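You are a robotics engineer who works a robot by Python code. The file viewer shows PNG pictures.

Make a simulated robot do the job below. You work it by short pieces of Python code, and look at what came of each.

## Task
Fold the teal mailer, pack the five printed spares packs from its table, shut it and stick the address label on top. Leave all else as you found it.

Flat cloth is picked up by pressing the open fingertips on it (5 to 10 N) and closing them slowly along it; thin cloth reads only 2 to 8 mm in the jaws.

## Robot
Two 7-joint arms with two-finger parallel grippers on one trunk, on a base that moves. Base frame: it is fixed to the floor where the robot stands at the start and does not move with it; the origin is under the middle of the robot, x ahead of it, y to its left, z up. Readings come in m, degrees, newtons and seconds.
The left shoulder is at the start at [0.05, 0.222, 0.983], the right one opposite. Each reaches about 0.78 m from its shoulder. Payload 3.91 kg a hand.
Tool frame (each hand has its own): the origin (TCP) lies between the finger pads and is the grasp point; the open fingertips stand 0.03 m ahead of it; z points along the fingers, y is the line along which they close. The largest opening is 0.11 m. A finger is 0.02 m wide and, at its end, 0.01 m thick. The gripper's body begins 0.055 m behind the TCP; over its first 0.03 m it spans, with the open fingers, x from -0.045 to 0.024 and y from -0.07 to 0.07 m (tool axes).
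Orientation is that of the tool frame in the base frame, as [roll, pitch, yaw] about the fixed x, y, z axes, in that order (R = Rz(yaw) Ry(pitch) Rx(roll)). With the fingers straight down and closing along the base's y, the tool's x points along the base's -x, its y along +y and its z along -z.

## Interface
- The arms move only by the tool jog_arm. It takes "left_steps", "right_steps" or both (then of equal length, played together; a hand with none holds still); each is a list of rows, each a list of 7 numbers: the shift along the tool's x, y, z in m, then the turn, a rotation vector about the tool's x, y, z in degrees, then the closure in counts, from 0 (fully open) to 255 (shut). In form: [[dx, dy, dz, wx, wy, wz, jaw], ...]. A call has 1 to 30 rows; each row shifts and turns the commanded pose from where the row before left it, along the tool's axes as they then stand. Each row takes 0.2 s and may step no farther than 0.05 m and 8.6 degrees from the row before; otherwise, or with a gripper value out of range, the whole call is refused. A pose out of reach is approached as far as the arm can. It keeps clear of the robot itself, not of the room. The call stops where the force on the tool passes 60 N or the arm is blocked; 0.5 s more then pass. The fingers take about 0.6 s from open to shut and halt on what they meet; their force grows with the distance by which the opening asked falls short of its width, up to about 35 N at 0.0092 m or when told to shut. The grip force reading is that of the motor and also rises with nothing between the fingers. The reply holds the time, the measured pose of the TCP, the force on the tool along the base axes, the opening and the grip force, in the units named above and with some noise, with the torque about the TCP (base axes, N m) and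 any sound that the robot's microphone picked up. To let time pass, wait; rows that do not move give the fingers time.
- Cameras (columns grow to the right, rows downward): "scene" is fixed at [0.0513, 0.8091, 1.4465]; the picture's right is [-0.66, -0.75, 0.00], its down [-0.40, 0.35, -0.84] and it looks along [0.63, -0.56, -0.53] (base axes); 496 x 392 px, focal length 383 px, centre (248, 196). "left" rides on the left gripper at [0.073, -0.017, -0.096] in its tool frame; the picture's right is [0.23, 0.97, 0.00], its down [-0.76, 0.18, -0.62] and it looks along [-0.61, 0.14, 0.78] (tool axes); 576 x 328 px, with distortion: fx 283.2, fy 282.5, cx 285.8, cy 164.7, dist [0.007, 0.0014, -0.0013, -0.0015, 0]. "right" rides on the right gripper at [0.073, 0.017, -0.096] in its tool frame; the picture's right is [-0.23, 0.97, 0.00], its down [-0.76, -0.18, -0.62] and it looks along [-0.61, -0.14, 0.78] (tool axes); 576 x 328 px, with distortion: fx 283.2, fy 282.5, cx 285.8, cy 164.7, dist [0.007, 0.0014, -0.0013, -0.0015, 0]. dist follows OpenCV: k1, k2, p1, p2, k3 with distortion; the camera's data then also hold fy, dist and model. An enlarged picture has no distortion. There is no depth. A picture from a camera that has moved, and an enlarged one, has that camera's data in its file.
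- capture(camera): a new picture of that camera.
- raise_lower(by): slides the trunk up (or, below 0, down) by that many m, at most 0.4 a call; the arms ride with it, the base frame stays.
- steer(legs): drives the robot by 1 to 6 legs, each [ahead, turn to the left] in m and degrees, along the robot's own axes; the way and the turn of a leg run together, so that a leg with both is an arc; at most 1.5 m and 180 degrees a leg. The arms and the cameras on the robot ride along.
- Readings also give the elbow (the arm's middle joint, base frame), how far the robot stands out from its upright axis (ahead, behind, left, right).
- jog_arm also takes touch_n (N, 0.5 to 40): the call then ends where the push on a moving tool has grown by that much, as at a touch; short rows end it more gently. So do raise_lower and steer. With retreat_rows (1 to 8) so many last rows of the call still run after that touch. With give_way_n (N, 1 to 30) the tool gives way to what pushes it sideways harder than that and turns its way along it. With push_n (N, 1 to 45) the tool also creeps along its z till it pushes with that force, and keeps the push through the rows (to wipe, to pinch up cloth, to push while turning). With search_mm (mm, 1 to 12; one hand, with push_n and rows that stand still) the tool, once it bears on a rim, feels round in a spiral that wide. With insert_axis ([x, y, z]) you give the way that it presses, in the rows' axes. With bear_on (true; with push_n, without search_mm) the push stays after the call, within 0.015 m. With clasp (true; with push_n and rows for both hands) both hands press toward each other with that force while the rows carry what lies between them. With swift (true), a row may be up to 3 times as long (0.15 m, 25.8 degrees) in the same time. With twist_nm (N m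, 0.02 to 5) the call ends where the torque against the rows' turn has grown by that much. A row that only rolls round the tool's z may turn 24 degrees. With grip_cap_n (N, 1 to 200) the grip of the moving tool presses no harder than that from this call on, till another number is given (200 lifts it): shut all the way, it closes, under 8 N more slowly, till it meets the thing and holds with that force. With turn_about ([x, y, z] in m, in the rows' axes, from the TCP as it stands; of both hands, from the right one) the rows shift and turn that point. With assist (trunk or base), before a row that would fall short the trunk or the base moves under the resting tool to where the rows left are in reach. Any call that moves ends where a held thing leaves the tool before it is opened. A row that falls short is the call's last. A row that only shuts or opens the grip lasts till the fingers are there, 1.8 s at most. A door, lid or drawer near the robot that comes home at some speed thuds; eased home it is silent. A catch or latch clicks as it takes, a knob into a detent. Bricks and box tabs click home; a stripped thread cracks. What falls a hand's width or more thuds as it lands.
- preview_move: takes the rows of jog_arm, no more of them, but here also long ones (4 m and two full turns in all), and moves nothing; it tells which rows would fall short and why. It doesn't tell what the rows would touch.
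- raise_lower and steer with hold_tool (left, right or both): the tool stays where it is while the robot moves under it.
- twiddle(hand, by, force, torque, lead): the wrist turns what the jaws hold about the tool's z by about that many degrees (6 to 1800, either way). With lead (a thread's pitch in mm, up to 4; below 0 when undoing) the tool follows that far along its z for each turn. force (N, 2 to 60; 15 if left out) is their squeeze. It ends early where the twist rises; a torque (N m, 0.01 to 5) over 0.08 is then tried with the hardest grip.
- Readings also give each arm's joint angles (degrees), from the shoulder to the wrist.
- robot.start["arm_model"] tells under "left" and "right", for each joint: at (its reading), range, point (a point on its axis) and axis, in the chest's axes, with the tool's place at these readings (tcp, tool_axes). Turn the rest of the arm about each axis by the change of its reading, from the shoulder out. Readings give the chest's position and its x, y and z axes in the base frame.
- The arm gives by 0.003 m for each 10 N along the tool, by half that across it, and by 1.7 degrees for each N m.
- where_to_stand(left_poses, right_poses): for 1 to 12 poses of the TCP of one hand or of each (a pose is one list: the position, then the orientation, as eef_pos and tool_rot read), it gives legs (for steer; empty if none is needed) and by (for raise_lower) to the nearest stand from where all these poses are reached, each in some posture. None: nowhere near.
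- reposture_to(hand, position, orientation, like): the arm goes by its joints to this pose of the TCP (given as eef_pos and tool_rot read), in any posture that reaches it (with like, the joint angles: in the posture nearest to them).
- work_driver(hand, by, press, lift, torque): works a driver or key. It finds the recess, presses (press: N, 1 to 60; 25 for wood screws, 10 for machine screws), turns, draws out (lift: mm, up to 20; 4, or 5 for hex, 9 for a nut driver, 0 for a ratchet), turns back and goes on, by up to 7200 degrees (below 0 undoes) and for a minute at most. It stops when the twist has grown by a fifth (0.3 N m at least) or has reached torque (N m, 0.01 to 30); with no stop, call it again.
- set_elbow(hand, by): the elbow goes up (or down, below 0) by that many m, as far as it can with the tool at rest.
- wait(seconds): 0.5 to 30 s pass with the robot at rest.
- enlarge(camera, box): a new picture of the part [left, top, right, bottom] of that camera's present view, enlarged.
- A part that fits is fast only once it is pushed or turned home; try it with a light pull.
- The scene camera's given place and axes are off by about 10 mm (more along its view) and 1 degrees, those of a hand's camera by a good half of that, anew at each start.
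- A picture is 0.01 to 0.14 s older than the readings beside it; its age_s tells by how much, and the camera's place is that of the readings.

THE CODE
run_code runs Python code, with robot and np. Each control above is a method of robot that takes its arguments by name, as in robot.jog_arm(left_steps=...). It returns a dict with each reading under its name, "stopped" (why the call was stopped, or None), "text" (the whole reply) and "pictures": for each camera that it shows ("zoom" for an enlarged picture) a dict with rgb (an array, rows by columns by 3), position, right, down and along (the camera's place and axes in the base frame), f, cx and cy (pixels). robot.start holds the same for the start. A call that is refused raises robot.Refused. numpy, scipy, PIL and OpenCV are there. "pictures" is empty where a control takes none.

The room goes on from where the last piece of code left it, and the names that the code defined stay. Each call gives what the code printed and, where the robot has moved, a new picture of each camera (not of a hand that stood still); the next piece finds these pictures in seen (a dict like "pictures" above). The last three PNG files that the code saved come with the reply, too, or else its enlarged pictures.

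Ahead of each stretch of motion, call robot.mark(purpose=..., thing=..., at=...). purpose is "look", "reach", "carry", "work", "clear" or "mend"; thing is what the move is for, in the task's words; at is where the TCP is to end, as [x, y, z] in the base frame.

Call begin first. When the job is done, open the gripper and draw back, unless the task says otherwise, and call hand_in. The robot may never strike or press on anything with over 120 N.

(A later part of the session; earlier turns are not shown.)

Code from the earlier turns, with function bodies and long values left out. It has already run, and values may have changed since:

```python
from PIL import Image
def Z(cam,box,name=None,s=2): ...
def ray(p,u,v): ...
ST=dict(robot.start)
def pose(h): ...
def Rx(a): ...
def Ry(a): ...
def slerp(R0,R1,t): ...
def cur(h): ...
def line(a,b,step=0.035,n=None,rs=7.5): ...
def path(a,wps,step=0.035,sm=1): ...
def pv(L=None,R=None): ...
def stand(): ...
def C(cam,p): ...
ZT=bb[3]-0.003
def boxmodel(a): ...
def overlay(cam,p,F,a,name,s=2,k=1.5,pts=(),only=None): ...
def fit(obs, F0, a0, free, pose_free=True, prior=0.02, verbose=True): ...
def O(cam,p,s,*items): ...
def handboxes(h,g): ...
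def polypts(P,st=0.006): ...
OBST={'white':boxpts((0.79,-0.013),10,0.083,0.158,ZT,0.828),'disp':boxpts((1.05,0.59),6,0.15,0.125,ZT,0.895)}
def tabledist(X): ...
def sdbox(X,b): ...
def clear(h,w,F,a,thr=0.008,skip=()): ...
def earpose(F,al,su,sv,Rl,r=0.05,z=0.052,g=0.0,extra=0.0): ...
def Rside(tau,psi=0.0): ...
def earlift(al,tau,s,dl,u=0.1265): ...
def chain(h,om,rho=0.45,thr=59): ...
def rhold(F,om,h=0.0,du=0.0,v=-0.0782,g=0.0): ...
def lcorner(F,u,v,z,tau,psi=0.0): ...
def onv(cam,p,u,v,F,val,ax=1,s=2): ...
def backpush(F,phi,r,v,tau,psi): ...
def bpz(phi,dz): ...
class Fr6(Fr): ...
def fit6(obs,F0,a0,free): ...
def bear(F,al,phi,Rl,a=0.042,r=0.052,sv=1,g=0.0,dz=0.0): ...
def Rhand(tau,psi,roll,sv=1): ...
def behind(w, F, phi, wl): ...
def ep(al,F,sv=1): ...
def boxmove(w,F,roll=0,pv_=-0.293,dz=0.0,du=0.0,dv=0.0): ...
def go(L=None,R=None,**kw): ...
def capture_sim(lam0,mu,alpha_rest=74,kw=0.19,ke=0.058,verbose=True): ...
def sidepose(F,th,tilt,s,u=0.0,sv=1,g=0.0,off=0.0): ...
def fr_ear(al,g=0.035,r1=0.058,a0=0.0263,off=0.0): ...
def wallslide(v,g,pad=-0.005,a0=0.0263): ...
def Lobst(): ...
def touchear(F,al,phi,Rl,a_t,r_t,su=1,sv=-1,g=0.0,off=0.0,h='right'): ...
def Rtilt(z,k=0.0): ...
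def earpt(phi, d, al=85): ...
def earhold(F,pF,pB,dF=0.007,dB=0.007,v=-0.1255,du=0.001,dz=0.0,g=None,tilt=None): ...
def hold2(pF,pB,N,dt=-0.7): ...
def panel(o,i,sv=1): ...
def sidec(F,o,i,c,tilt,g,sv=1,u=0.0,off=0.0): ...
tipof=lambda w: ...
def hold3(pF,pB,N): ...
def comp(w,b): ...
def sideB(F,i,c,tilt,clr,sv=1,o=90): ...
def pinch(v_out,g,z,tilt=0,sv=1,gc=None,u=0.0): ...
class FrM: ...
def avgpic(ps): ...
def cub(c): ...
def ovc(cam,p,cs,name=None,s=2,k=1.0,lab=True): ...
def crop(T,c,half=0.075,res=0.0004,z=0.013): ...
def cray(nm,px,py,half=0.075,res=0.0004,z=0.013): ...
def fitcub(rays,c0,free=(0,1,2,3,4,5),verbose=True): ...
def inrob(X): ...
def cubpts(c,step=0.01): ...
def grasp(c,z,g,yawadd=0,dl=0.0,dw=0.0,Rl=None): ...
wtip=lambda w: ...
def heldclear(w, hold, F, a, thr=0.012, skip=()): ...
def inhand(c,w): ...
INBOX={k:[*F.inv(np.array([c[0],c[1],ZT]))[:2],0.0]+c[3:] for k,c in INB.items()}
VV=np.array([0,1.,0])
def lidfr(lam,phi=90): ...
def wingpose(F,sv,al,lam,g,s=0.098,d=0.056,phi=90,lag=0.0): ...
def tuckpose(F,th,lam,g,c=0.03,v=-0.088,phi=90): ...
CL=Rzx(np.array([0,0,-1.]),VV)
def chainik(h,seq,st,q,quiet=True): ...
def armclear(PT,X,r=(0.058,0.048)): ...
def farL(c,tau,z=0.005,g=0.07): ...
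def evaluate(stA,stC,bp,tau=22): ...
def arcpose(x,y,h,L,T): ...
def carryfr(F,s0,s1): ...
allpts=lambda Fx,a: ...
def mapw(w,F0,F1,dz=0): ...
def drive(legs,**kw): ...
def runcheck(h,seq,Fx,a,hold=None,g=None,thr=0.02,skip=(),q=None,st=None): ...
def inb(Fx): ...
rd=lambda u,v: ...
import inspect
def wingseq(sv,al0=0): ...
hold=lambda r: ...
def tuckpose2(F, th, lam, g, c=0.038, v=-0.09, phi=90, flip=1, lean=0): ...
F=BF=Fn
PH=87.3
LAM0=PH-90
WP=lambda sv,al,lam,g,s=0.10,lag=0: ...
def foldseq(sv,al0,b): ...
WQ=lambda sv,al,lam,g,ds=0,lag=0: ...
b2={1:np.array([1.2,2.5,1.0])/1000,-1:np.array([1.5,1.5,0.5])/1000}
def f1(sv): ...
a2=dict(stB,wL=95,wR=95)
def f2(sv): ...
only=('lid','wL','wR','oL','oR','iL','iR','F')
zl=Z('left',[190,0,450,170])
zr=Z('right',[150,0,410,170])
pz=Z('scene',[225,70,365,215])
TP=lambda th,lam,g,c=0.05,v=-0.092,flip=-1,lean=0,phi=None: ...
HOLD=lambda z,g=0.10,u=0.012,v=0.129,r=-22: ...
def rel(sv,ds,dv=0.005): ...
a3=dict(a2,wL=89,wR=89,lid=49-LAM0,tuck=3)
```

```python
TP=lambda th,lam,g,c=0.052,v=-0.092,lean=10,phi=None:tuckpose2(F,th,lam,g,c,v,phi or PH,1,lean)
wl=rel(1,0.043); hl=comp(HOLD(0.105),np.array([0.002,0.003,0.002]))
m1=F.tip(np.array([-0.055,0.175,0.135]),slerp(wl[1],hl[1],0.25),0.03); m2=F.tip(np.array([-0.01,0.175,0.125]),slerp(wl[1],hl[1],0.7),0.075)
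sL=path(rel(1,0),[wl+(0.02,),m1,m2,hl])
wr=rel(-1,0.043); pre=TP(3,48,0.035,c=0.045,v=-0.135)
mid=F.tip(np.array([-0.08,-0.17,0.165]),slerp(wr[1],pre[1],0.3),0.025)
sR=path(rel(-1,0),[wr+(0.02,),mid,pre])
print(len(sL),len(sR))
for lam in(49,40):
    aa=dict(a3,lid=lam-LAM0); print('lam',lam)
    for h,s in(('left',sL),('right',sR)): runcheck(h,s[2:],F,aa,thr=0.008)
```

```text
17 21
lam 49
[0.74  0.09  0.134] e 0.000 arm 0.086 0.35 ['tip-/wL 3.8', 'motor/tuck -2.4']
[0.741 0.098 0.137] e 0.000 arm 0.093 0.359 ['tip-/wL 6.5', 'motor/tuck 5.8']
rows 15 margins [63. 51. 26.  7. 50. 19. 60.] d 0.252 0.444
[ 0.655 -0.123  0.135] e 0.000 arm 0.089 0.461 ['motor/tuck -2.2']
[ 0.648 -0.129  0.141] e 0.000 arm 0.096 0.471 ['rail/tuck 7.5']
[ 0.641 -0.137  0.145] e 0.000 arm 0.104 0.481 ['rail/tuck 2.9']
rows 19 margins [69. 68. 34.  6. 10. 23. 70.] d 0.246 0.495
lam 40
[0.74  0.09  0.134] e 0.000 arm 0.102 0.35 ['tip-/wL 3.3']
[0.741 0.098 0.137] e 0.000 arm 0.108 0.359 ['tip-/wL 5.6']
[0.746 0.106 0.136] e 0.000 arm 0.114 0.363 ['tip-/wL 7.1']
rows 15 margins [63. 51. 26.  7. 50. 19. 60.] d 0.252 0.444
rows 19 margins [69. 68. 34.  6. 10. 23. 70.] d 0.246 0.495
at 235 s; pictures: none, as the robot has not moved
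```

```python
en49=F.R@lidfr(49,PH)[2]
wl=comp(rel(1,0.042,0.007),0.006*en49); wr=comp(rel(-1,0.042,0.007),0.006*en49)
sL=path(rel(1,0),[wl+(0.02,),m1,m2,hl])
mid=F.tip(np.array([-0.085,-0.18,0.155]),slerp(wr[1],pre[1],0.25),0.025)
sR=path(rel(-1,0),[wr+(0.02,),mid,pre])
for h,s in(('left',sL),('right',sR)): runcheck(h,s[2:],F,a3,thr=0.008)
def op(sv):
    a=rel(sv,0,0.002); return [a,rel(sv,0)]
sL=op(1)+sL; sR=op(-1)+sR
pv(L=sL,R=sR)
robot.mark(purpose='reach',thing='front tuck flap of the lid',at=[float(x) for x in pre[0]])
r=go(L=sL,R=sR)
```

```text
[0.738 0.093 0.13 ] e 0.000 arm 0.087 0.35 ['tip-/wL 4.3', 'motor/tuck 1.2']
[0.739 0.1   0.132] e 0.000 arm 0.094 0.359 ['tip-/wL 7.5', 'motor/tuck 6.8']
rows 15 margins [63. 51. 25.  7. 50. 19. 59.] d 0.252 0.444
[ 0.651 -0.125  0.13 ] e 0.000 arm 0.09 0.462 ['motor/tuck 2.6']
[ 0.634 -0.144  0.14 ] e 0.000 arm 0.108 0.484 ['rail/tuck 7.7']
rows 19 margins [69. 67. 33.  5. 10. 23. 70.] d 0.243 0.495
23 rows: every row is in reach
t 240.1 stopped: None
  left tcp [0.8107 0.0877 0.933 ] tipB [0.01   0.1283 0.1048] dev mm [-3.9 -2.9 -2.3] deg 1.1 gap 0.1004 gF 0.1
      F_B [-0.   0.1  0. ] T_B [0.   0.   0.03] q [  99.   35. -113.   90.  113.  -54.  -40.] elb [0.76 0.42 1.2 ]
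  right tcp [ 0.6347 -0.1722  1.0154] tipB [-0.0675 -0.1359  0.2181] dev mm [-0.9 -0.6  1.6] deg 0.3 gap 0.0344 gF 0.0
      F_B [-0.1  0.2  0. ] T_B [0.02 0.02 0.01] q [ 49.  53. -58.  73. 165. -88.  30.] elb [ 0.32 -0.29  1.05]
  >> left joints allow a turn about the tool's z of: [130.0, -230.0] | right joints allow a turn about the tool's z of: [140.0, -230.0]
at 240 s; pictures: scene, right, left
```

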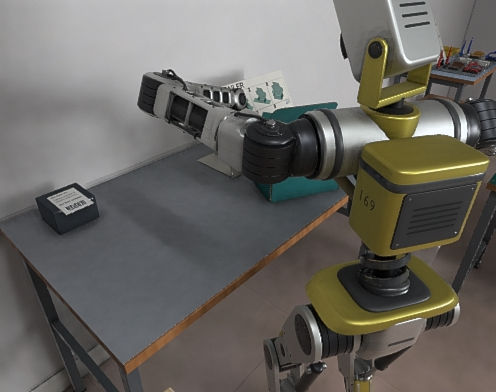

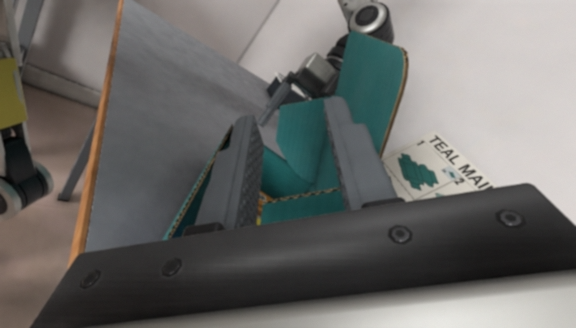

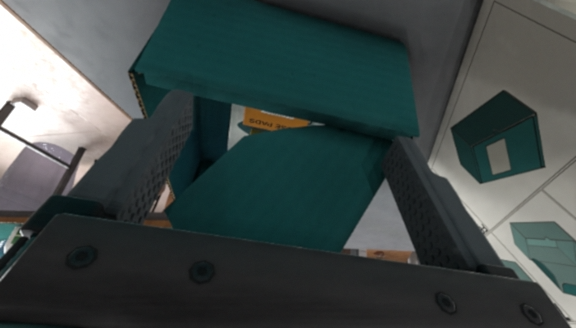

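```python
ps,pl,pr=seen['scene'],seen['left'],seen['right']
only=('lid','wL','wR','oL','oR','iL','iR','F','tuck')
a4=dict(a3,lid=36-LAM0,tuck=4)
overlay('left',pl,F,a4,'a.png',k=2.0,only=only); overlay('right',pr,F,a4,'b.png',k=1.6,only=only)
pz=Z('scene',[225,70,365,215]); overlay('scene',pz,F,a4,'c.png',k=1.5,only=('lid','wL','wR','tuck','oL','oR','F','B'))
```

```text
at 240 s; pictures: a.png, b.png, c.png
```

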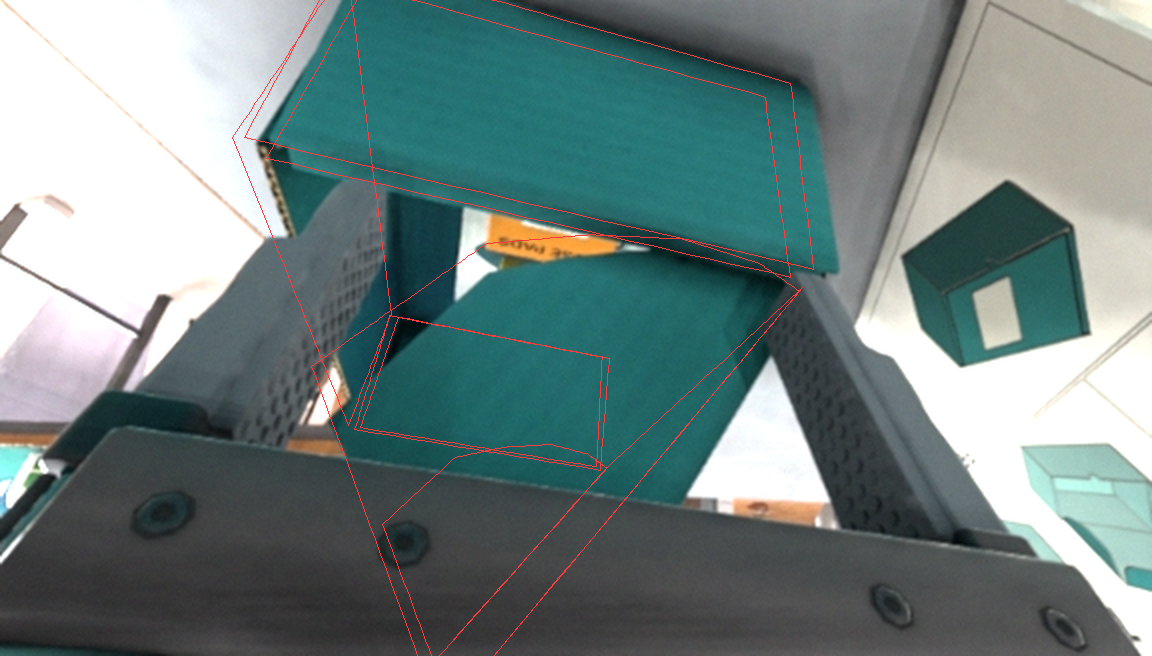

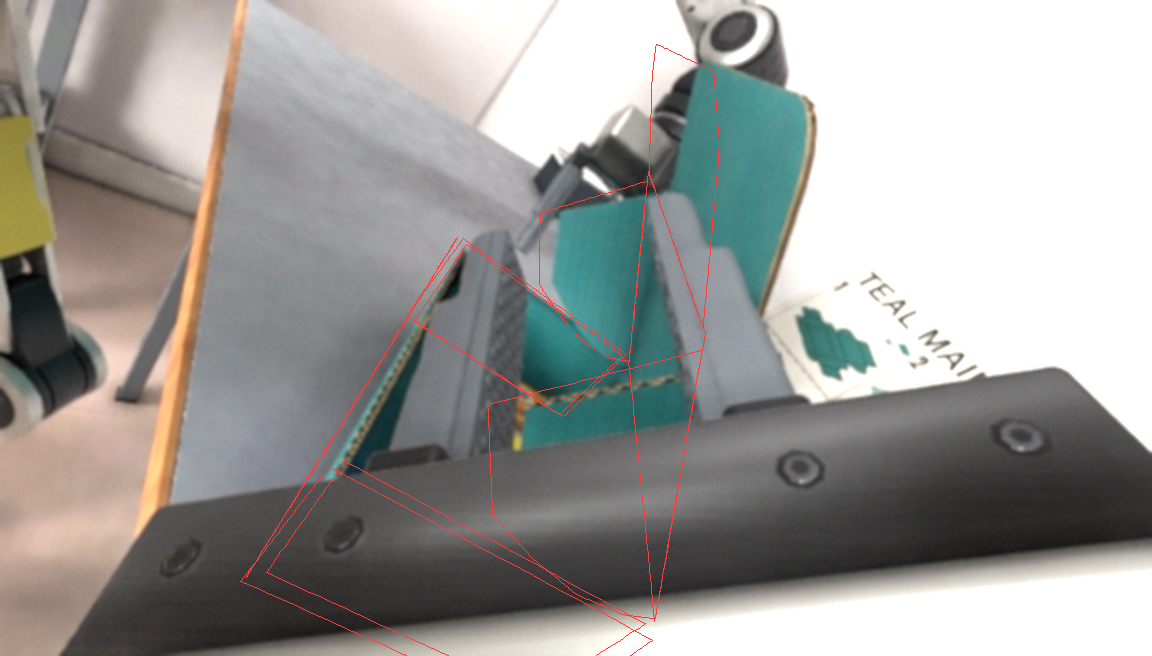

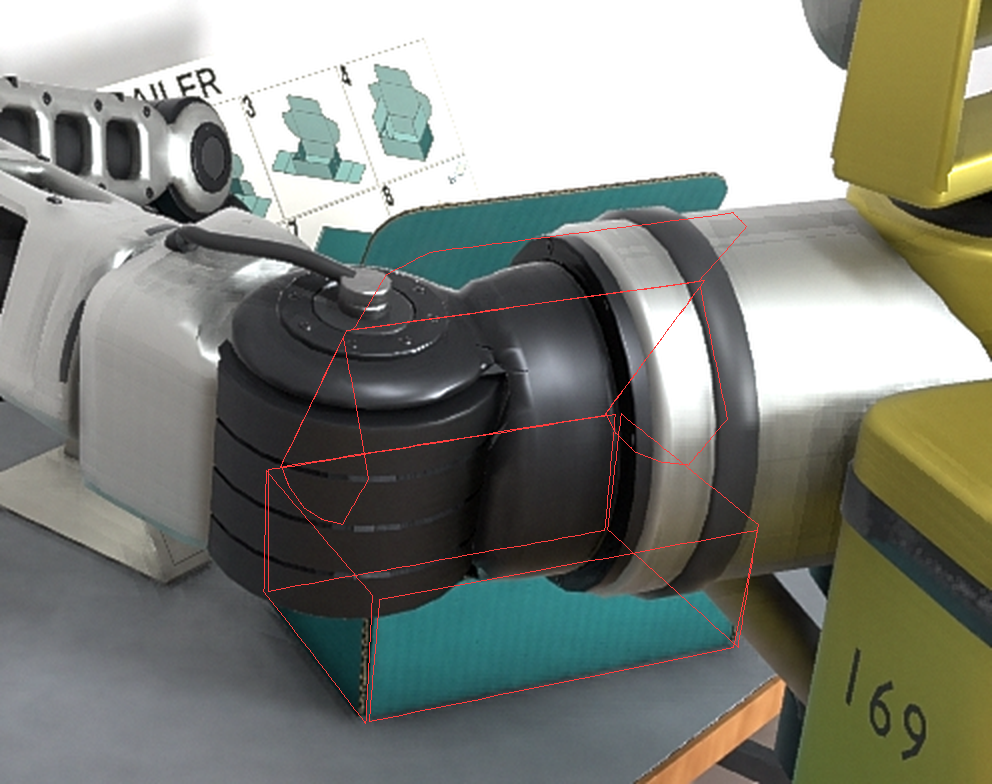

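```python
zl=Z('left',[100,0,460,200]); 
Image.fromarray(np.clip(zl['rgb']*2.5,0,255).astype(np.uint8)).resize((1152,656),Image.LANCZOS).save('a.png')
zr=Z('right',[150,20,450,250]); Image.fromarray(np.clip(zr['rgb']*1.7,0,255).astype(np.uint8)).resize((1152,656),Image.LANCZOS).save('b.png')
pz2=Z('scene',[250,165,345,215]); Image.fromarray(np.clip(pz2['rgb']*1.7,0,255).astype(np.uint8)).resize((992,784),Image.LANCZOS).save('c.png')
print(zl['rgb'].shape,zr['rgb'].shape,pz2['rgb'].shape)
```

```text
(326, 576, 3) (326, 576, 3) (392, 496, 3)
at 240 s; pictures: a.png, b.png, c.png
```

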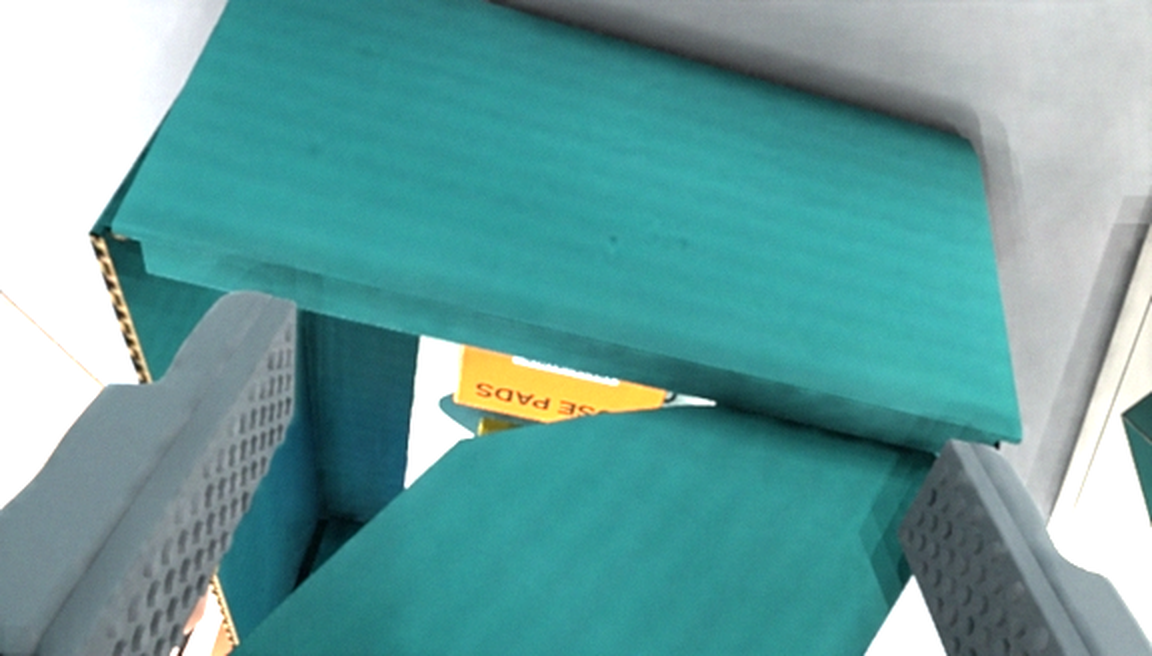

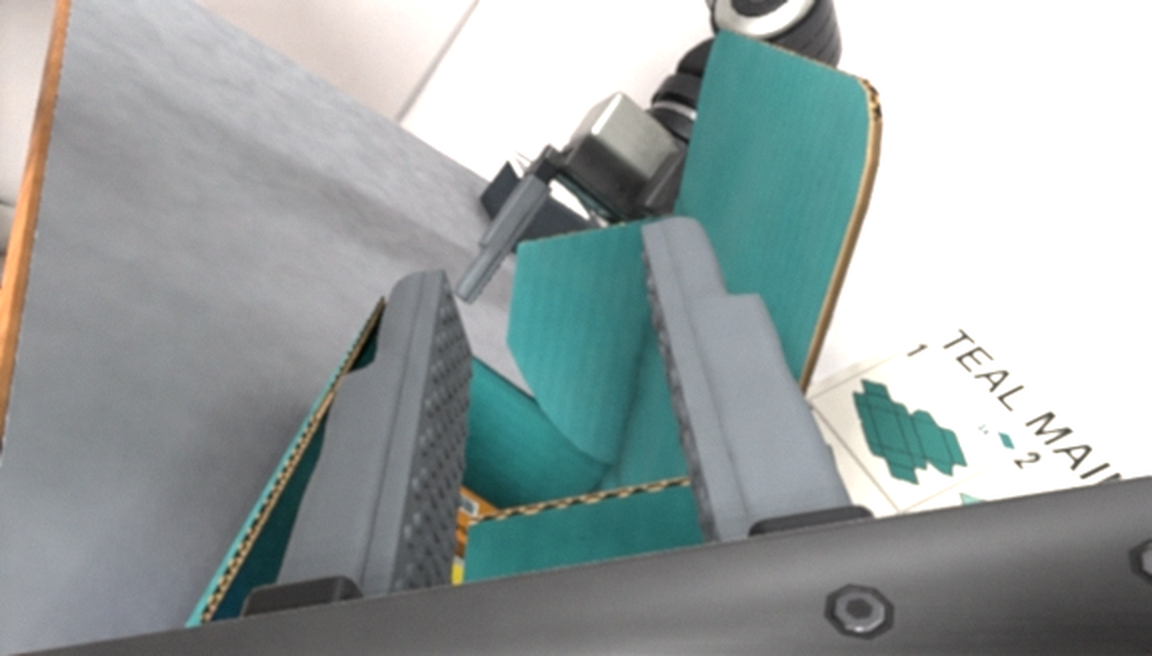

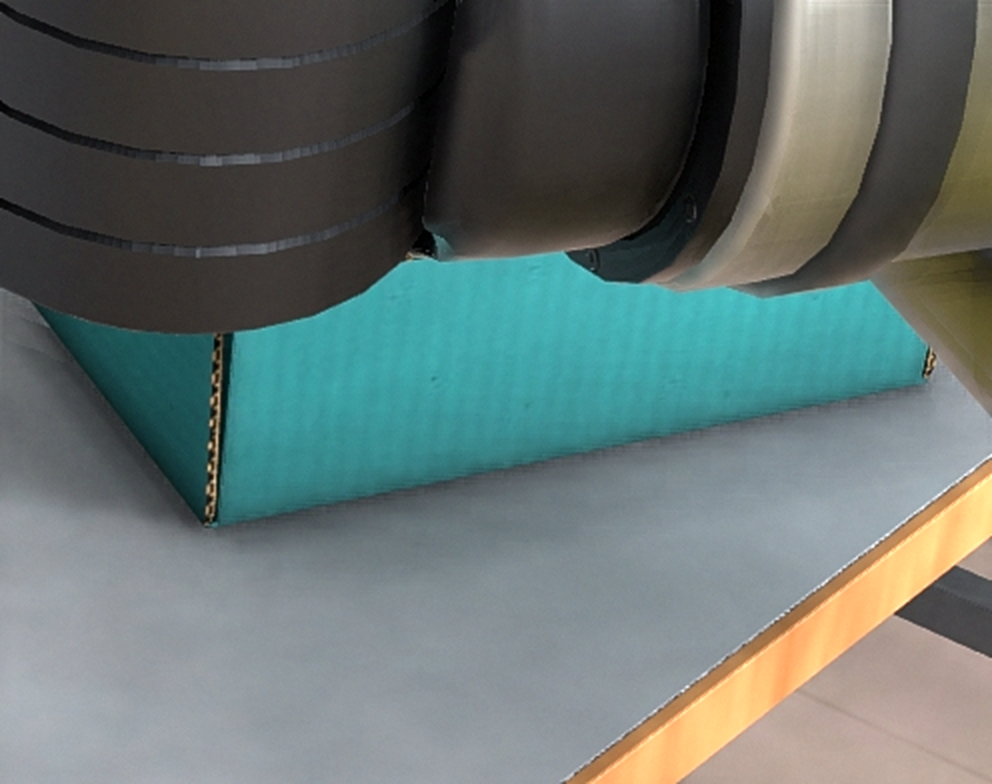

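```python
k=652/656
def O2(cam,p,*it): return O(cam,p,2,*[(u,v*k,f) for u,v,f in it])
obs=O2('left',zl,(973,143,(0.08,0.124,0.002)),(1020,440,(0.08,0.1235,0.086)),(113,233,(-0.08,0.1235,0.086)),(95,234,('F',2)),(143,380,('F',1,2)),(468,439,('wL',4)),(240,645,('wL',4,5)))
obs+=O2('right',zr,(518,243,('wL',5)),(508,345,('wL',4)),(500,515,('wR',5,6)),(680,483,('wR',5,6)),(805,385,('tuck',0,1)),(865,200,('tuck',0,1)),(780,48,('tuck',2,3)),(850,77,('tuck',2,3)),(700,110,('tuck',4,5)),(205,615,('F',1,2)),(340,375,('F',1,2)))
obs+=O('scene',pz2,2,(208,525,(-0.08,0.1235,0.001)),(930,378,(-0.08,-0.1235,0.001)))+O('scene',pz,2,(480,200,('tuck',2,3)),(680,176,('tuck',2,3)))
Fn,an=fit(obs,F,a4,['F','B','lid','wL','wR','tuck'],prior=0.01)
print(F.inv(Fn.c))
a4b=dict(a4,B=87.3)
Fn2,an2=fit(obs,F,a4b,['F','lid','wL','wR','tuck'],prior=0.01); print(F.inv(Fn2.c))
overlay('left',zl,Fn,an,'a.png',k=2.0,only=only); overlay('right',zr,Fn,an,'b.png',k=1.6,only=only)
```

```text
pose [  0.7589  -0.0424 -20.1701] {'F': 86.6, 'B': 88.4, 'eFL': 90, 'eBL': 90, 'eFR': 90, 'eBR': 90, 'oL': 90, 'iL': 180, 'oR': 90, 'iR': 180, 'wL': 88.7, 'wR': 88.8, 'lid': 33.2, 'tuck': -0.8} res mm [-0.9  0.5  0.4 -0.1 -0.1 -0.4 -0.5 -0.6  0.6 -2.7 -0.1 -1.3 -0.1  0.1 -0.6  0.3  0.1 -0.3  0.1  0.3  2.3  2.4  1.5  0.4 -1.2  0.2  0.4 -0.5 -0.4 -0.5 -0. ]
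[ 0.0074 -0.0003  0.    ]
pose [  0.7583  -0.0419 -20.1799] {'F': 87.1, 'B': 87.3, 'eFL': 90, 'eBL': 90, 'eFR': 90, 'eBR': 90, 'oL': 90, 'iL': 180, 'oR': 90, 'iR': 180, 'wL': 88.5, 'wR': 89.5, 'lid': 34.4, 'tuck': -1.1} res mm [-0.7  1.2  0.7  0.4  0.7 -0.5 -0.4 -0.5  0.6 -3.5  0.3 -1.4  0.4  0.4 -0.   0.3  0.1 -0.2  0.1  0.4  1.9  2.   1.3  0.4 -1.2  0.2  0.9 -0.4  0.1 -0.6 -0. ]
[ 0.0066 -0.0001  0.    ]
at 240 s; pictures: a.png, b.png
```

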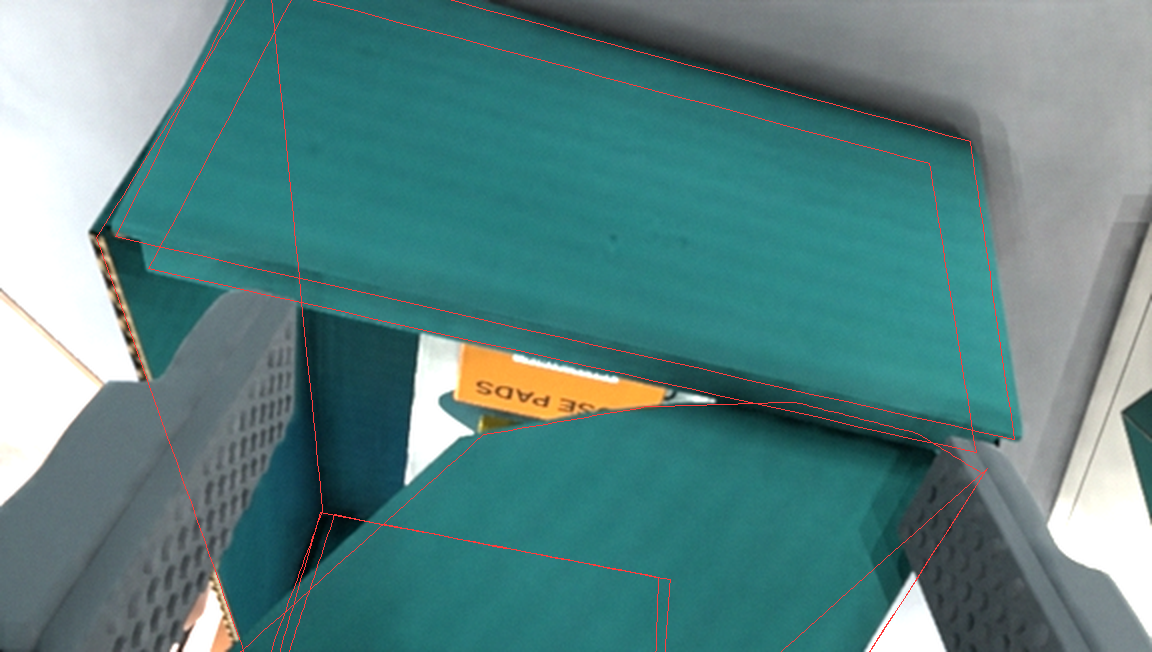

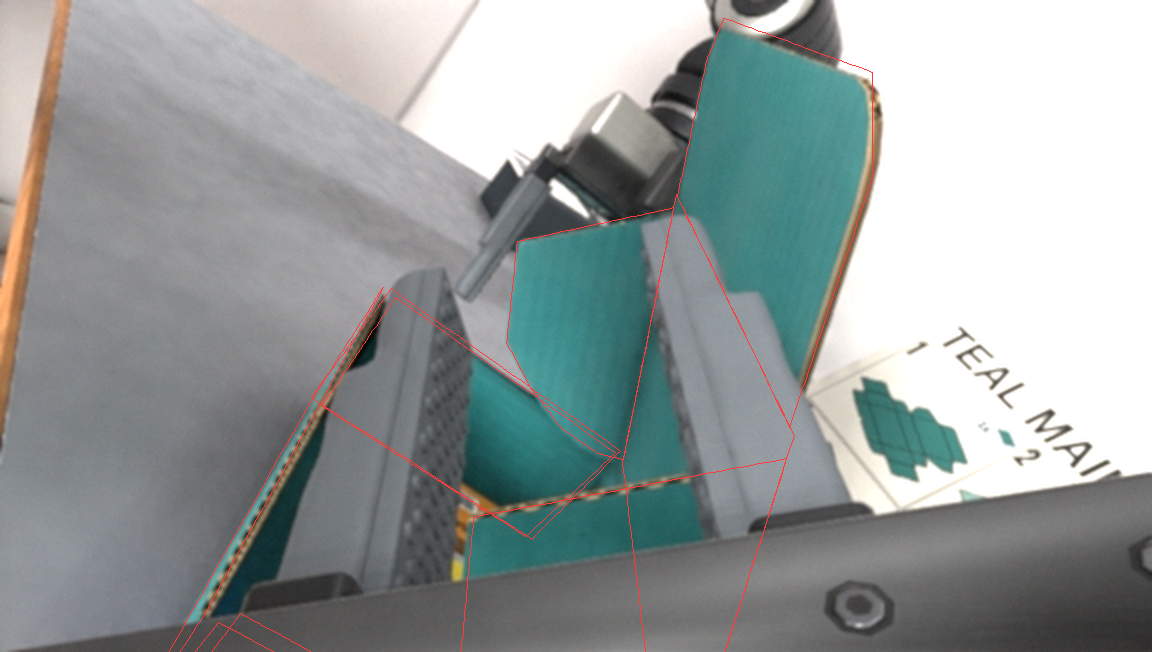

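```python
F=BF=Fn; PH=88.2; a4=dict(an); LAM=31.6
for kk,c in zip(INBOX,inb(F)): OBST['in_'+kk]=cubpts(c)
bR=np.array([0.001,0.0006,-0.0015])
pre2=comp(TP(0,LAM,0.032,v=-0.128),bR); ins=comp(TP(0,LAM,0.032),bR)
sR=path('right',[pre2,ins+(0.016,)],step=0.022)
c=cur('left'); act=F.inv(pose('left')[0]+0.03*pose('left')[1][:,2]); print('L tip',act)
dn=np.array([0.003-act[0],0.1285-act[1],0.0853-act[2]]); wc=(c[0]+F.R@dn,c[1],0.10); wp=(wc[0]+F.R@np.array([0,-0.0012,-0.008]),c[1],0.10)
sL=line(c,wc,n=4)+line(wc,wp,n=3)
print(len(sR),dn)
runcheck('right',sR,F,a4,thr=0.010); print(clear('left',(wc[0]+pose('left')[0]-c[0],pose('left')[1],0.10),F,a4,0.012))
def tkseq():
    out=[]
    for t in np.linspace(0,1,17)[1:]:
        out.append(comp(TP(97*t,LAM+(54-LAM)*t**0.8,0.0),bR))
    return out
tk=tkseq(); pv(R=sR+tk+[comp(TP(100,65,0),bR)])
```

```text
L tip [0.0035 0.1285 0.1048]
6 [-0.0005 -0.     -0.0195]
rows 6 margins [108.  63. 107.  64.  11.  24. 109.] d 0.501 0.513
['tip-/eFL 4.9', 'tip+/eBL 4.5', 'motor/lid 6.1', 'tip+/wL 5.6', 'motor/wL 5.2', 'tip+/oL 0.1', 'tip-/oL 1.0', 'tip+/iL 2.8', 'tip-/iL 3.3']
23 rows: every row is in reach
at 240 s; pictures: scene
```

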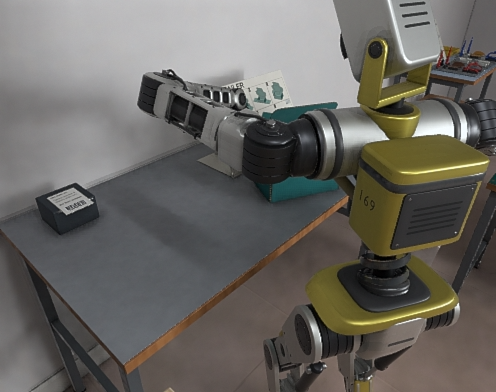

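```python
robot.mark(purpose='reach',thing='front tuck flap of the lid',at=[float(x) for x in ins[0]])
r=go(L=sL,R=sR)
ps,pl,pr=seen['scene'],seen['left'],seen['right']
```

```text
t 242.6 stopped: None
  left tcp [0.8117 0.0867 0.9102] tipB [0.0049 0.1277 0.0821] dev mm [-2.  -2.9  2.4] deg 1.3 gap 0.1002 gF 0.0
      F_B [-2.6  3.2 11.3] T_B [-0.15  0.02  0.03] q [  96.   34. -114.   89.  112.  -52.  -40.] elb [0.76 0.42 1.18]
  right tcp [ 0.696  -0.1491  1.0575] tipB [-0.0251 -0.0923  0.2615] dev mm [ 0.4 -1.4  2.1] deg 0.2 gap 0.0327 gF 0.1
      F_B [ 1.  -0.1  0.3] T_B [0.01 0.06 0.01] q [ 49.  40. -42.  69. 154. -85.  62.] elb [ 0.37 -0.26  1.02]
  >> left joints allow a turn about the tool's z of: [130.0, -230.0] | right joints allow a turn about the tool's z of: [110.0, -250.0]
at 243 s; pictures: scene, right, left
```

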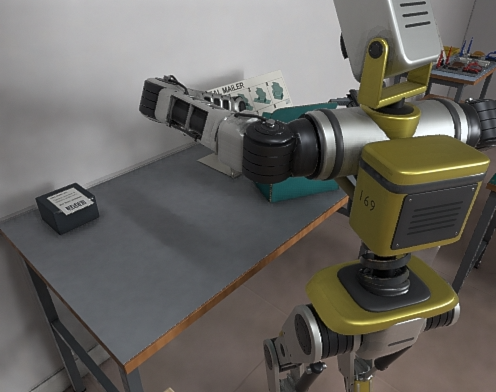

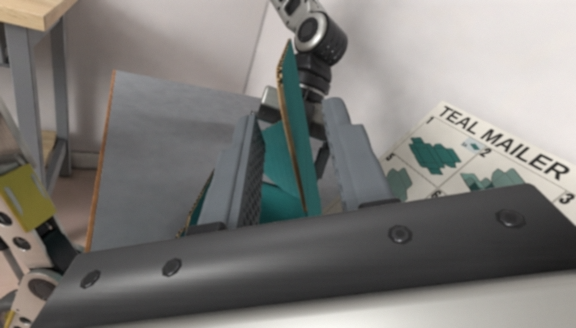

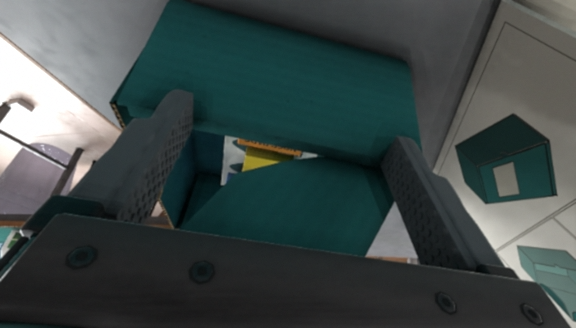

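```python
zr=Z('right',[170,20,430,240]); overlay('right',zr,F,a4,'a.png',k=1.5,only=('lid','tuck','wL','wR','F'))
overlay('left',pl,F,a4,'b.png',k=2.0,only=only)
p,R=pose('right'); h,es,en=lidfr(LAM,PH); X=F.inv(p+0.03*R[:,2])-h; print('c',X@es-0.1545,'n',X@en)
```

```text
c 0.051771338464577044 n -0.0016103667638441357
at 243 s; pictures: a.png, b.png
```

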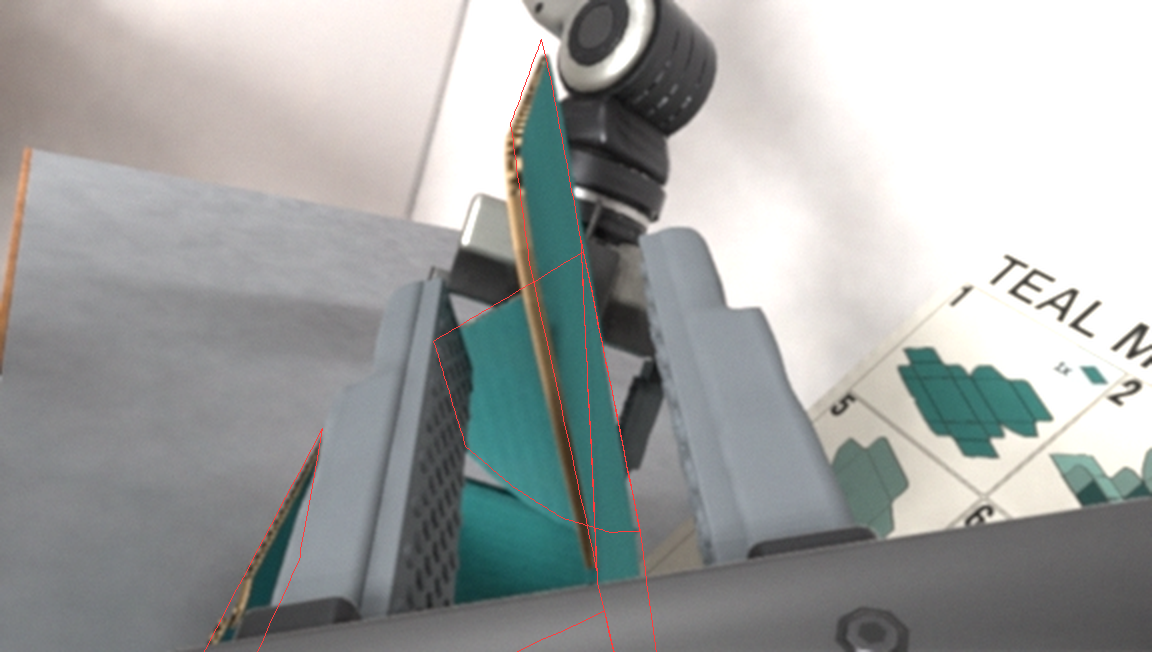

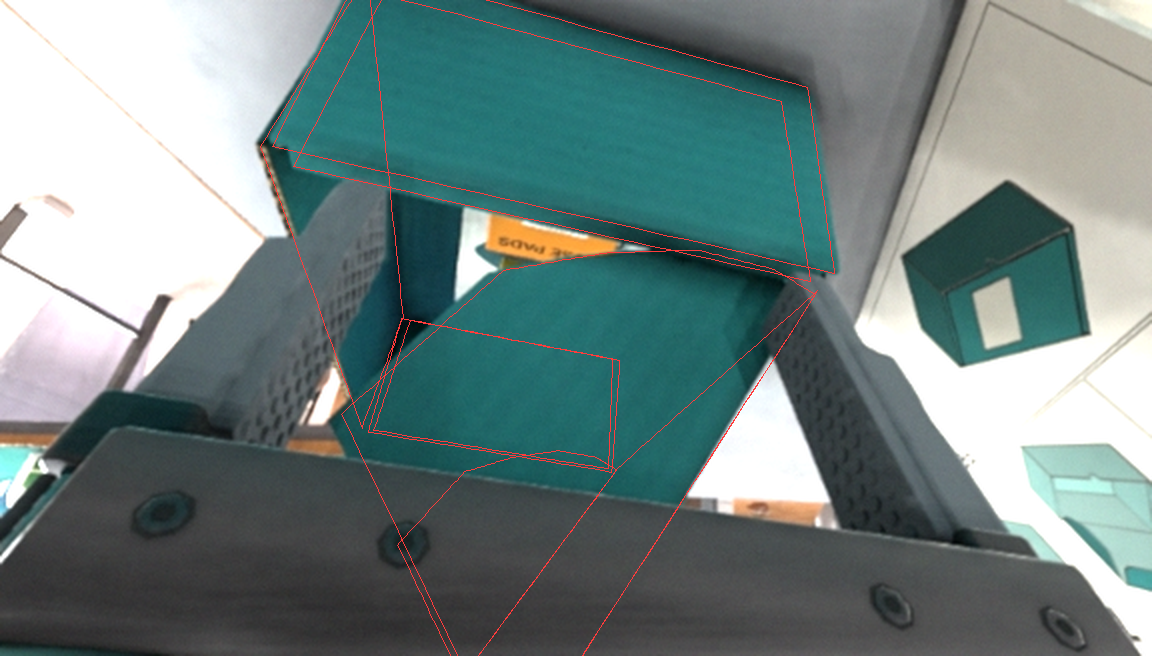

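```python
bR0=np.array([-0.0004,0.0014,-0.0021]); bR1=np.array([0.0006,0.0012,-0.001])
w0=comp(TP(0,LAM,0.0),bR0)
tk=[comp(TP(96*t,LAM+(54-LAM)*t**0.8,0.0),bR0*(1-t)+bR1*t) for t in np.linspace(0,1,18)[1:]]
c=cur('left'); wp2=(c[0]+F.R@np.array([0.0005,0.0005,-0.006]),c[1],0.10)
robot.mark(purpose='work',thing='front tuck flap of the lid',at=[float(x) for x in tk[-1][0]])
r=go(L=line(c,wp2,n=2),R=[w0]*4+tk,grip_cap_n=25)
```

```text
t 247.2 stopped: None
  left tcp [0.8121 0.0864 0.9098] tipB [0.0054 0.1274 0.0818] dev mm [-2.2 -3.5  8. ] deg 1.7 gap 0.1001 gF 0.0
      F_B [-3.5  2.9 18.4] T_B [-0.28  0.24  0.25] q [  96.   34. -113.   88.  112.  -52.  -41.] elb [0.76 0.42 1.18]
  right tcp [ 0.6519 -0.1342  0.9375] tipB [-0.0717 -0.0935  0.1325] dev mm [-3.1 -1.9  2.8] deg 0.6 gap 0.0019 gF 21.3
      F_B [-5.  -1.6  4. ] T_B [ 0.09 -0.08  0.15] q [ 29.  33. -19.  76. 120. -93. -54.] elb [ 0.34 -0.22  0.95]
  >> left joints allow a turn about the tool's z of: [130.0, -230.0] | right joints allow a turn about the tool's z of: [250.0, -120.0]
at 247 s; pictures: scene, right
```

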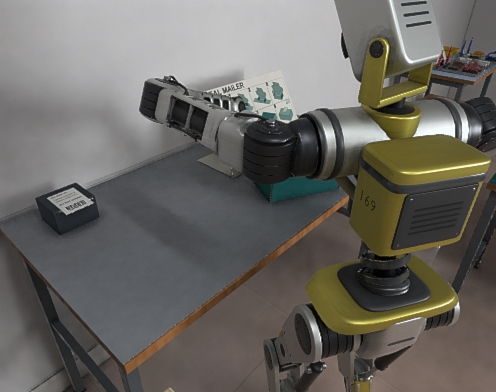

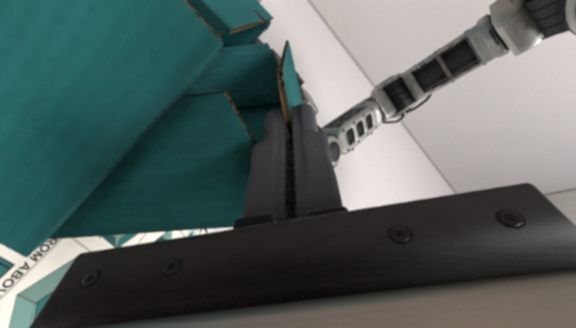

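```python
pl=robot.capture(camera='left')['pictures']['left']; pr=seen['right']
a5=dict(a4,B=PH,lid=54-(PH-90),tuck=94)
zr=Z('right',[160,0,400,170]); overlay('right',zr,F,a5,'a.png',k=2.0,only=('lid','tuck','wR','F','oR'))
Image.fromarray(np.clip(zr['rgb']*2.2,0,255).astype(np.uint8)).resize((1152,zr['rgb'].shape[0]*2),Image.LANCZOS).save('b.png')
overlay('left',pl,F,a5,'c.png',k=2.0,only=('lid','tuck','wL','F','oL'))
```

```text
at 247 s; pictures: a.png, b.png, c.png
```

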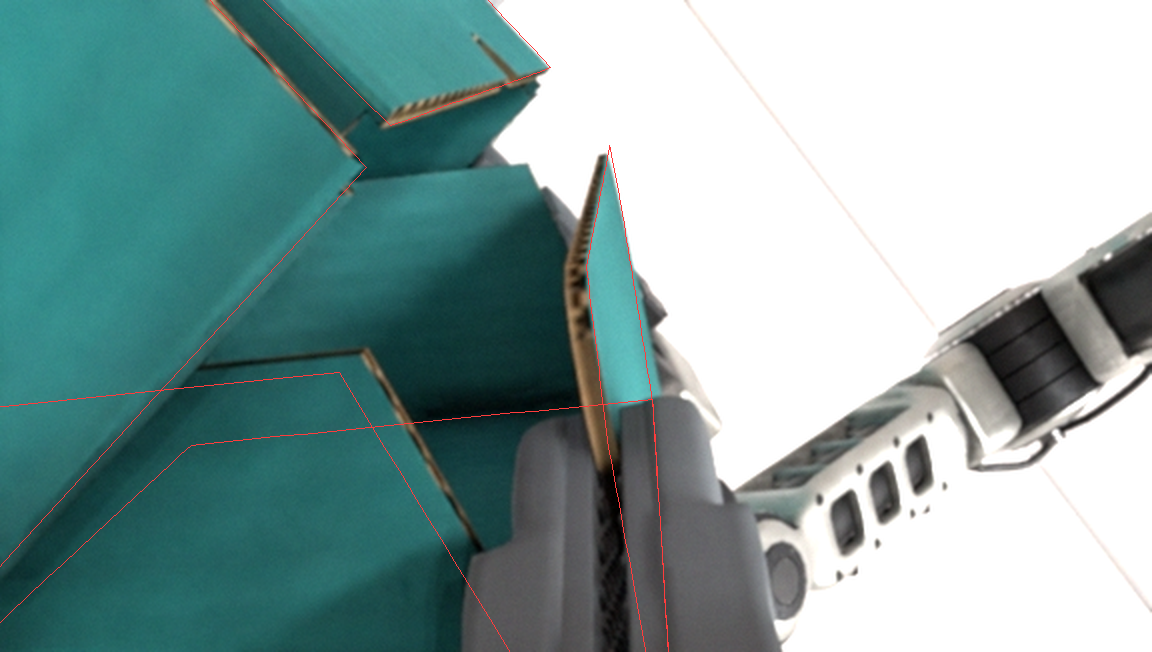

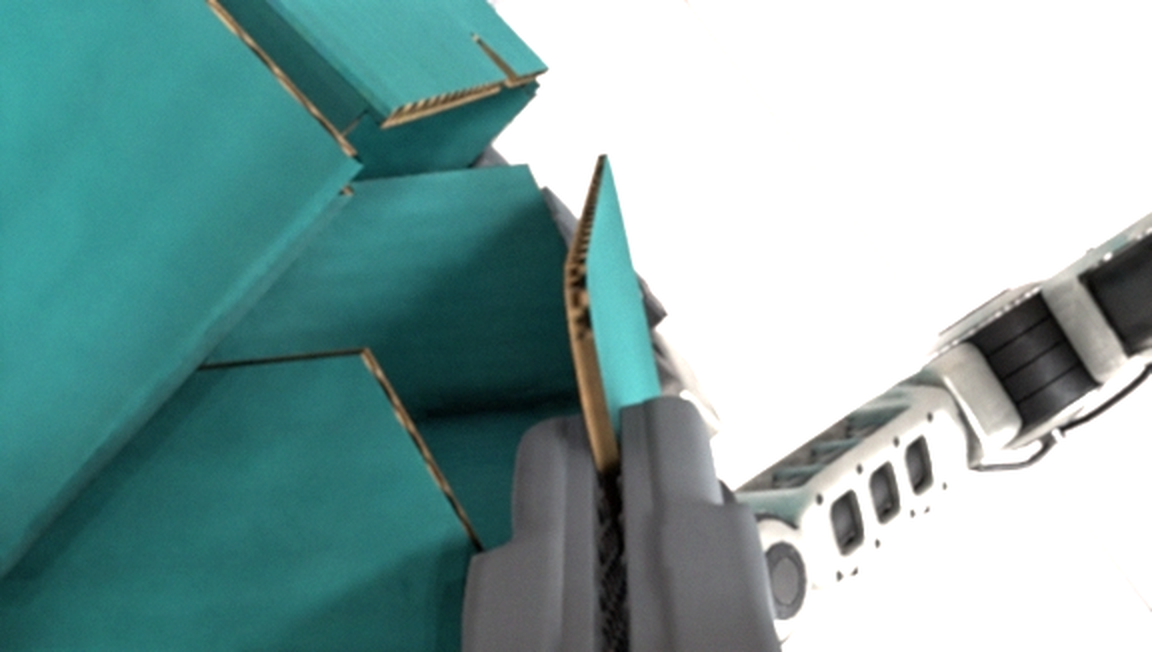

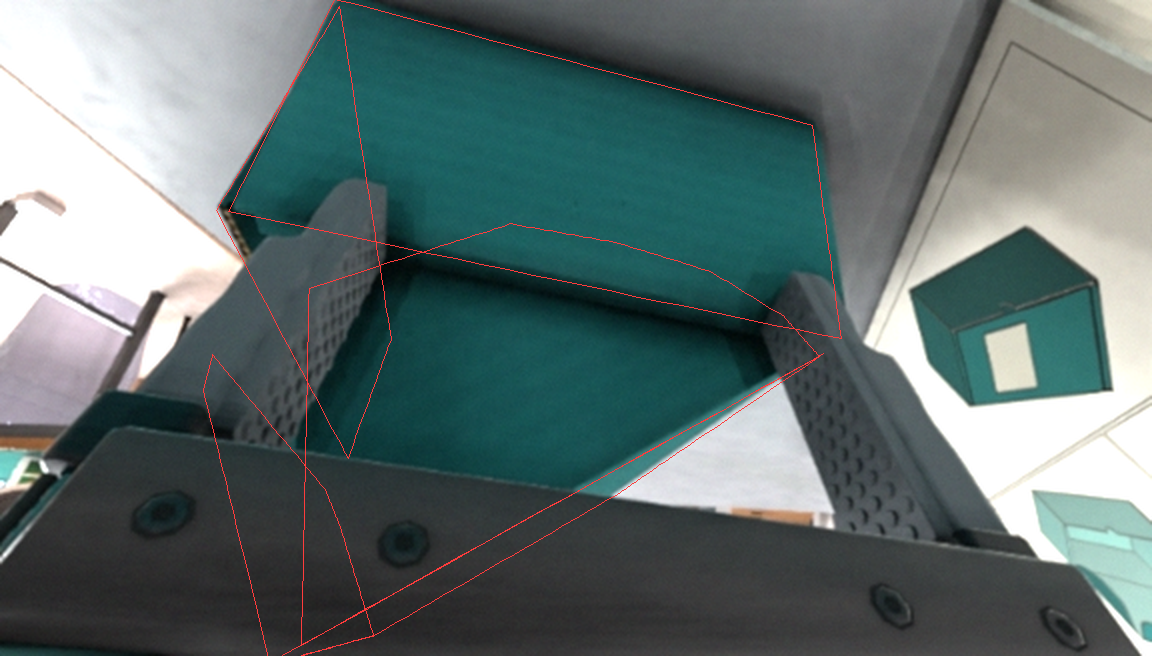

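```python
def onv(cam,p,u,v,vv,s=2):
    o,d=ray(C(cam,p),u/s,v/s); o=F.inv(o); d=F.R.T@d; return o+d*(vv-o[1])/d[1]
for nm,u,v,vv in (('rim R',383,124,-0.12),('rim R outer',392,108,-0.12),('rim L',547,70,0.12),('oR corner',362,166,-0.124),('wR corner',367,350,-0.1135),('wR edge',482,548,-0.113),('wR low edge',200,368,-0.1135),('wL corner',528,165,0.113),('tuck far',604,155,0.09),('tuck near',577,262,-0.09),('tuck side',583,335,-0.108),('tuck side2',607,468,-0.108),('crease in',420,417,0.11),('crease in2',560,403,0.11)):
    X=onv('right',zr,u,v,vv); print(nm,np.round(X,4),'r',round(np.hypot(X[0]-0.0816,X[2]-0.085),4))
p,R=pose('right'); print('tip',F.inv(p+0.03*R[:,2]),F.R.T@R)
obs=O('right',zr,2,(383,122,('F',1)),(547,72,('F',2)),(362,166,('oR',3)),(604,155,('tuck',2,3)),(577,262,('tuck',2,3)),(583,335,('tuck',0,1)),(607,468,('tuck',0,1)),(367,350,('wR',5)),(482,548,('wR',5,6)),(200,368,('wR',4,5)),(528,165,('wL',5)),(420,417,('wL',0,6)),(560,403,('wL',0,6)))
obs+=O('left',pl,2,(813,125,(0.08,0.124,0.002)),(218,208,('F',2)),(337,0,(-0.08,0.1235,0.002)),(600,486,('lid',2,3)))
Fn,an=fit(obs,F,a5,['F','B','lid','tuck'],prior=0.004); print(F.inv(Fn.c))
```

```text
rim R [-0.0835 -0.12    0.0838] r 0.1651
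rim R outer [-0.0852 -0.12    0.0834] r 0.1668
rim L [-0.0827  0.12    0.084 ] r 0.1643
oR corner [-0.0802 -0.124   0.0852] r 0.1618
wR corner [-0.064  -0.1135  0.0974] r 0.1462
wR edge [-0.0564 -0.113   0.1229] r 0.1431
wR low edge [-0.0485 -0.1135  0.0861] r 0.1301
wL corner [-0.0619  0.113   0.0984] r 0.1442
tuck far [-0.082   0.09    0.1103] r 0.1656
tuck near [-0.0842 -0.09    0.1084] r 0.1675
tuck side [-0.082 -0.108  0.113] r 0.1659
tuck side2 [-0.0733 -0.108   0.1267] r 0.1604
crease in [0.0165 0.11   0.1293] r 0.0787
crease in2 [-0.0207  0.11    0.1563] r 0.1247
tip [-0.0717 -0.0935  0.1325] [[-0.4866 -0.8685 -0.0948]
 [-0.1778 -0.0078  0.984 ]
 [-0.8554  0.4957 -0.1506]]
pose [  0.759   -0.0428 -20.4226] {'F': 86.9, 'B': 90.5, 'eFL': 90, 'eBL': 90, 'eFR': 90, 'eBR': 90, 'oL': 90, 'iL': 180, 'oR': 90, 'iR': 180, 'wL': 88.7, 'wR': 88.8, 'lid': 53.1, 'tuck': 97.3} res mm [-0.4 -0.7 -0.5  0.  -0.6 -0.3 -0.6  0.1 -0.1  0.8  0.6 -0.5  0.4  0.6 -0.5  0.7  0.8  1.1 -0.6 -0.6 -0.8 -0.6  0.4  0.8 -2.5]
[ 0.0002 -0.0004  0.    ]
at 247 s; pictures: none, as the robot has not moved
```

```python
PH=89.3
def tuckfr(lam,th):
    h,es,en=lidfr(lam,PH); return F.p(*(h+0.1545*es)), F.R@Ry(-(lam+th))
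c0,R0=tuckfr(53.6,96.4); wc0=cur('right')
def TR(lam,th,g=0.0,dv=0.0,dn=0.0):
    c,R=tuckfr(lam,th); Rr=R@R0.T
    return (c+Rr@(wc0[0]-c0)+F.R@VV*dv+R[:,0]*dn,Rr@wc0[1],g)
sR=[TR(54.8,98.6),TR(56.5,100.8),TR(58.3,102.2),TR(59.6,102.8)]
print([tipof(w) for w in sR],tipof(wc0))
robot.mark(purpose='work',thing='front tuck flap of the lid',at=[float(x) for x in sR[-1][0]])
r=go(R=sR)
zr=Z('right',[160,0,400,170]); Image.fromarray(np.clip(zr['rgb']*2.2,0,255).astype(np.uint8)).resize((1152,zr['rgb'].shape[0]*2),Image.LANCZOS).save('b.png')
```

```text
[array([-0.068, -0.091,  0.126]), array([-0.068, -0.091,  0.121]), array([-0.067, -0.091,  0.115]), array([-0.067, -0.091,  0.112])] [-0.069 -0.091  0.13 ]
t 248.3 stopped: None
  right tcp [ 0.653  -0.1343  0.918 ] tipB [-0.0695 -0.0933  0.1125] dev mm [-2.6 -1.8  0.6] deg 0.3 gap 0.0019 gF 20.8
      F_B [-4.5 -0.   3.3] T_B [-0.06  0.06  0.18] q [ 26.  32. -17.  75. 117. -92. -68.] elb [ 0.33 -0.21  0.94]
  >> right joints allow a turn about the tool's z of: [260.0, -100.0]
at 248 s; pictures: scene, right, b.png
```

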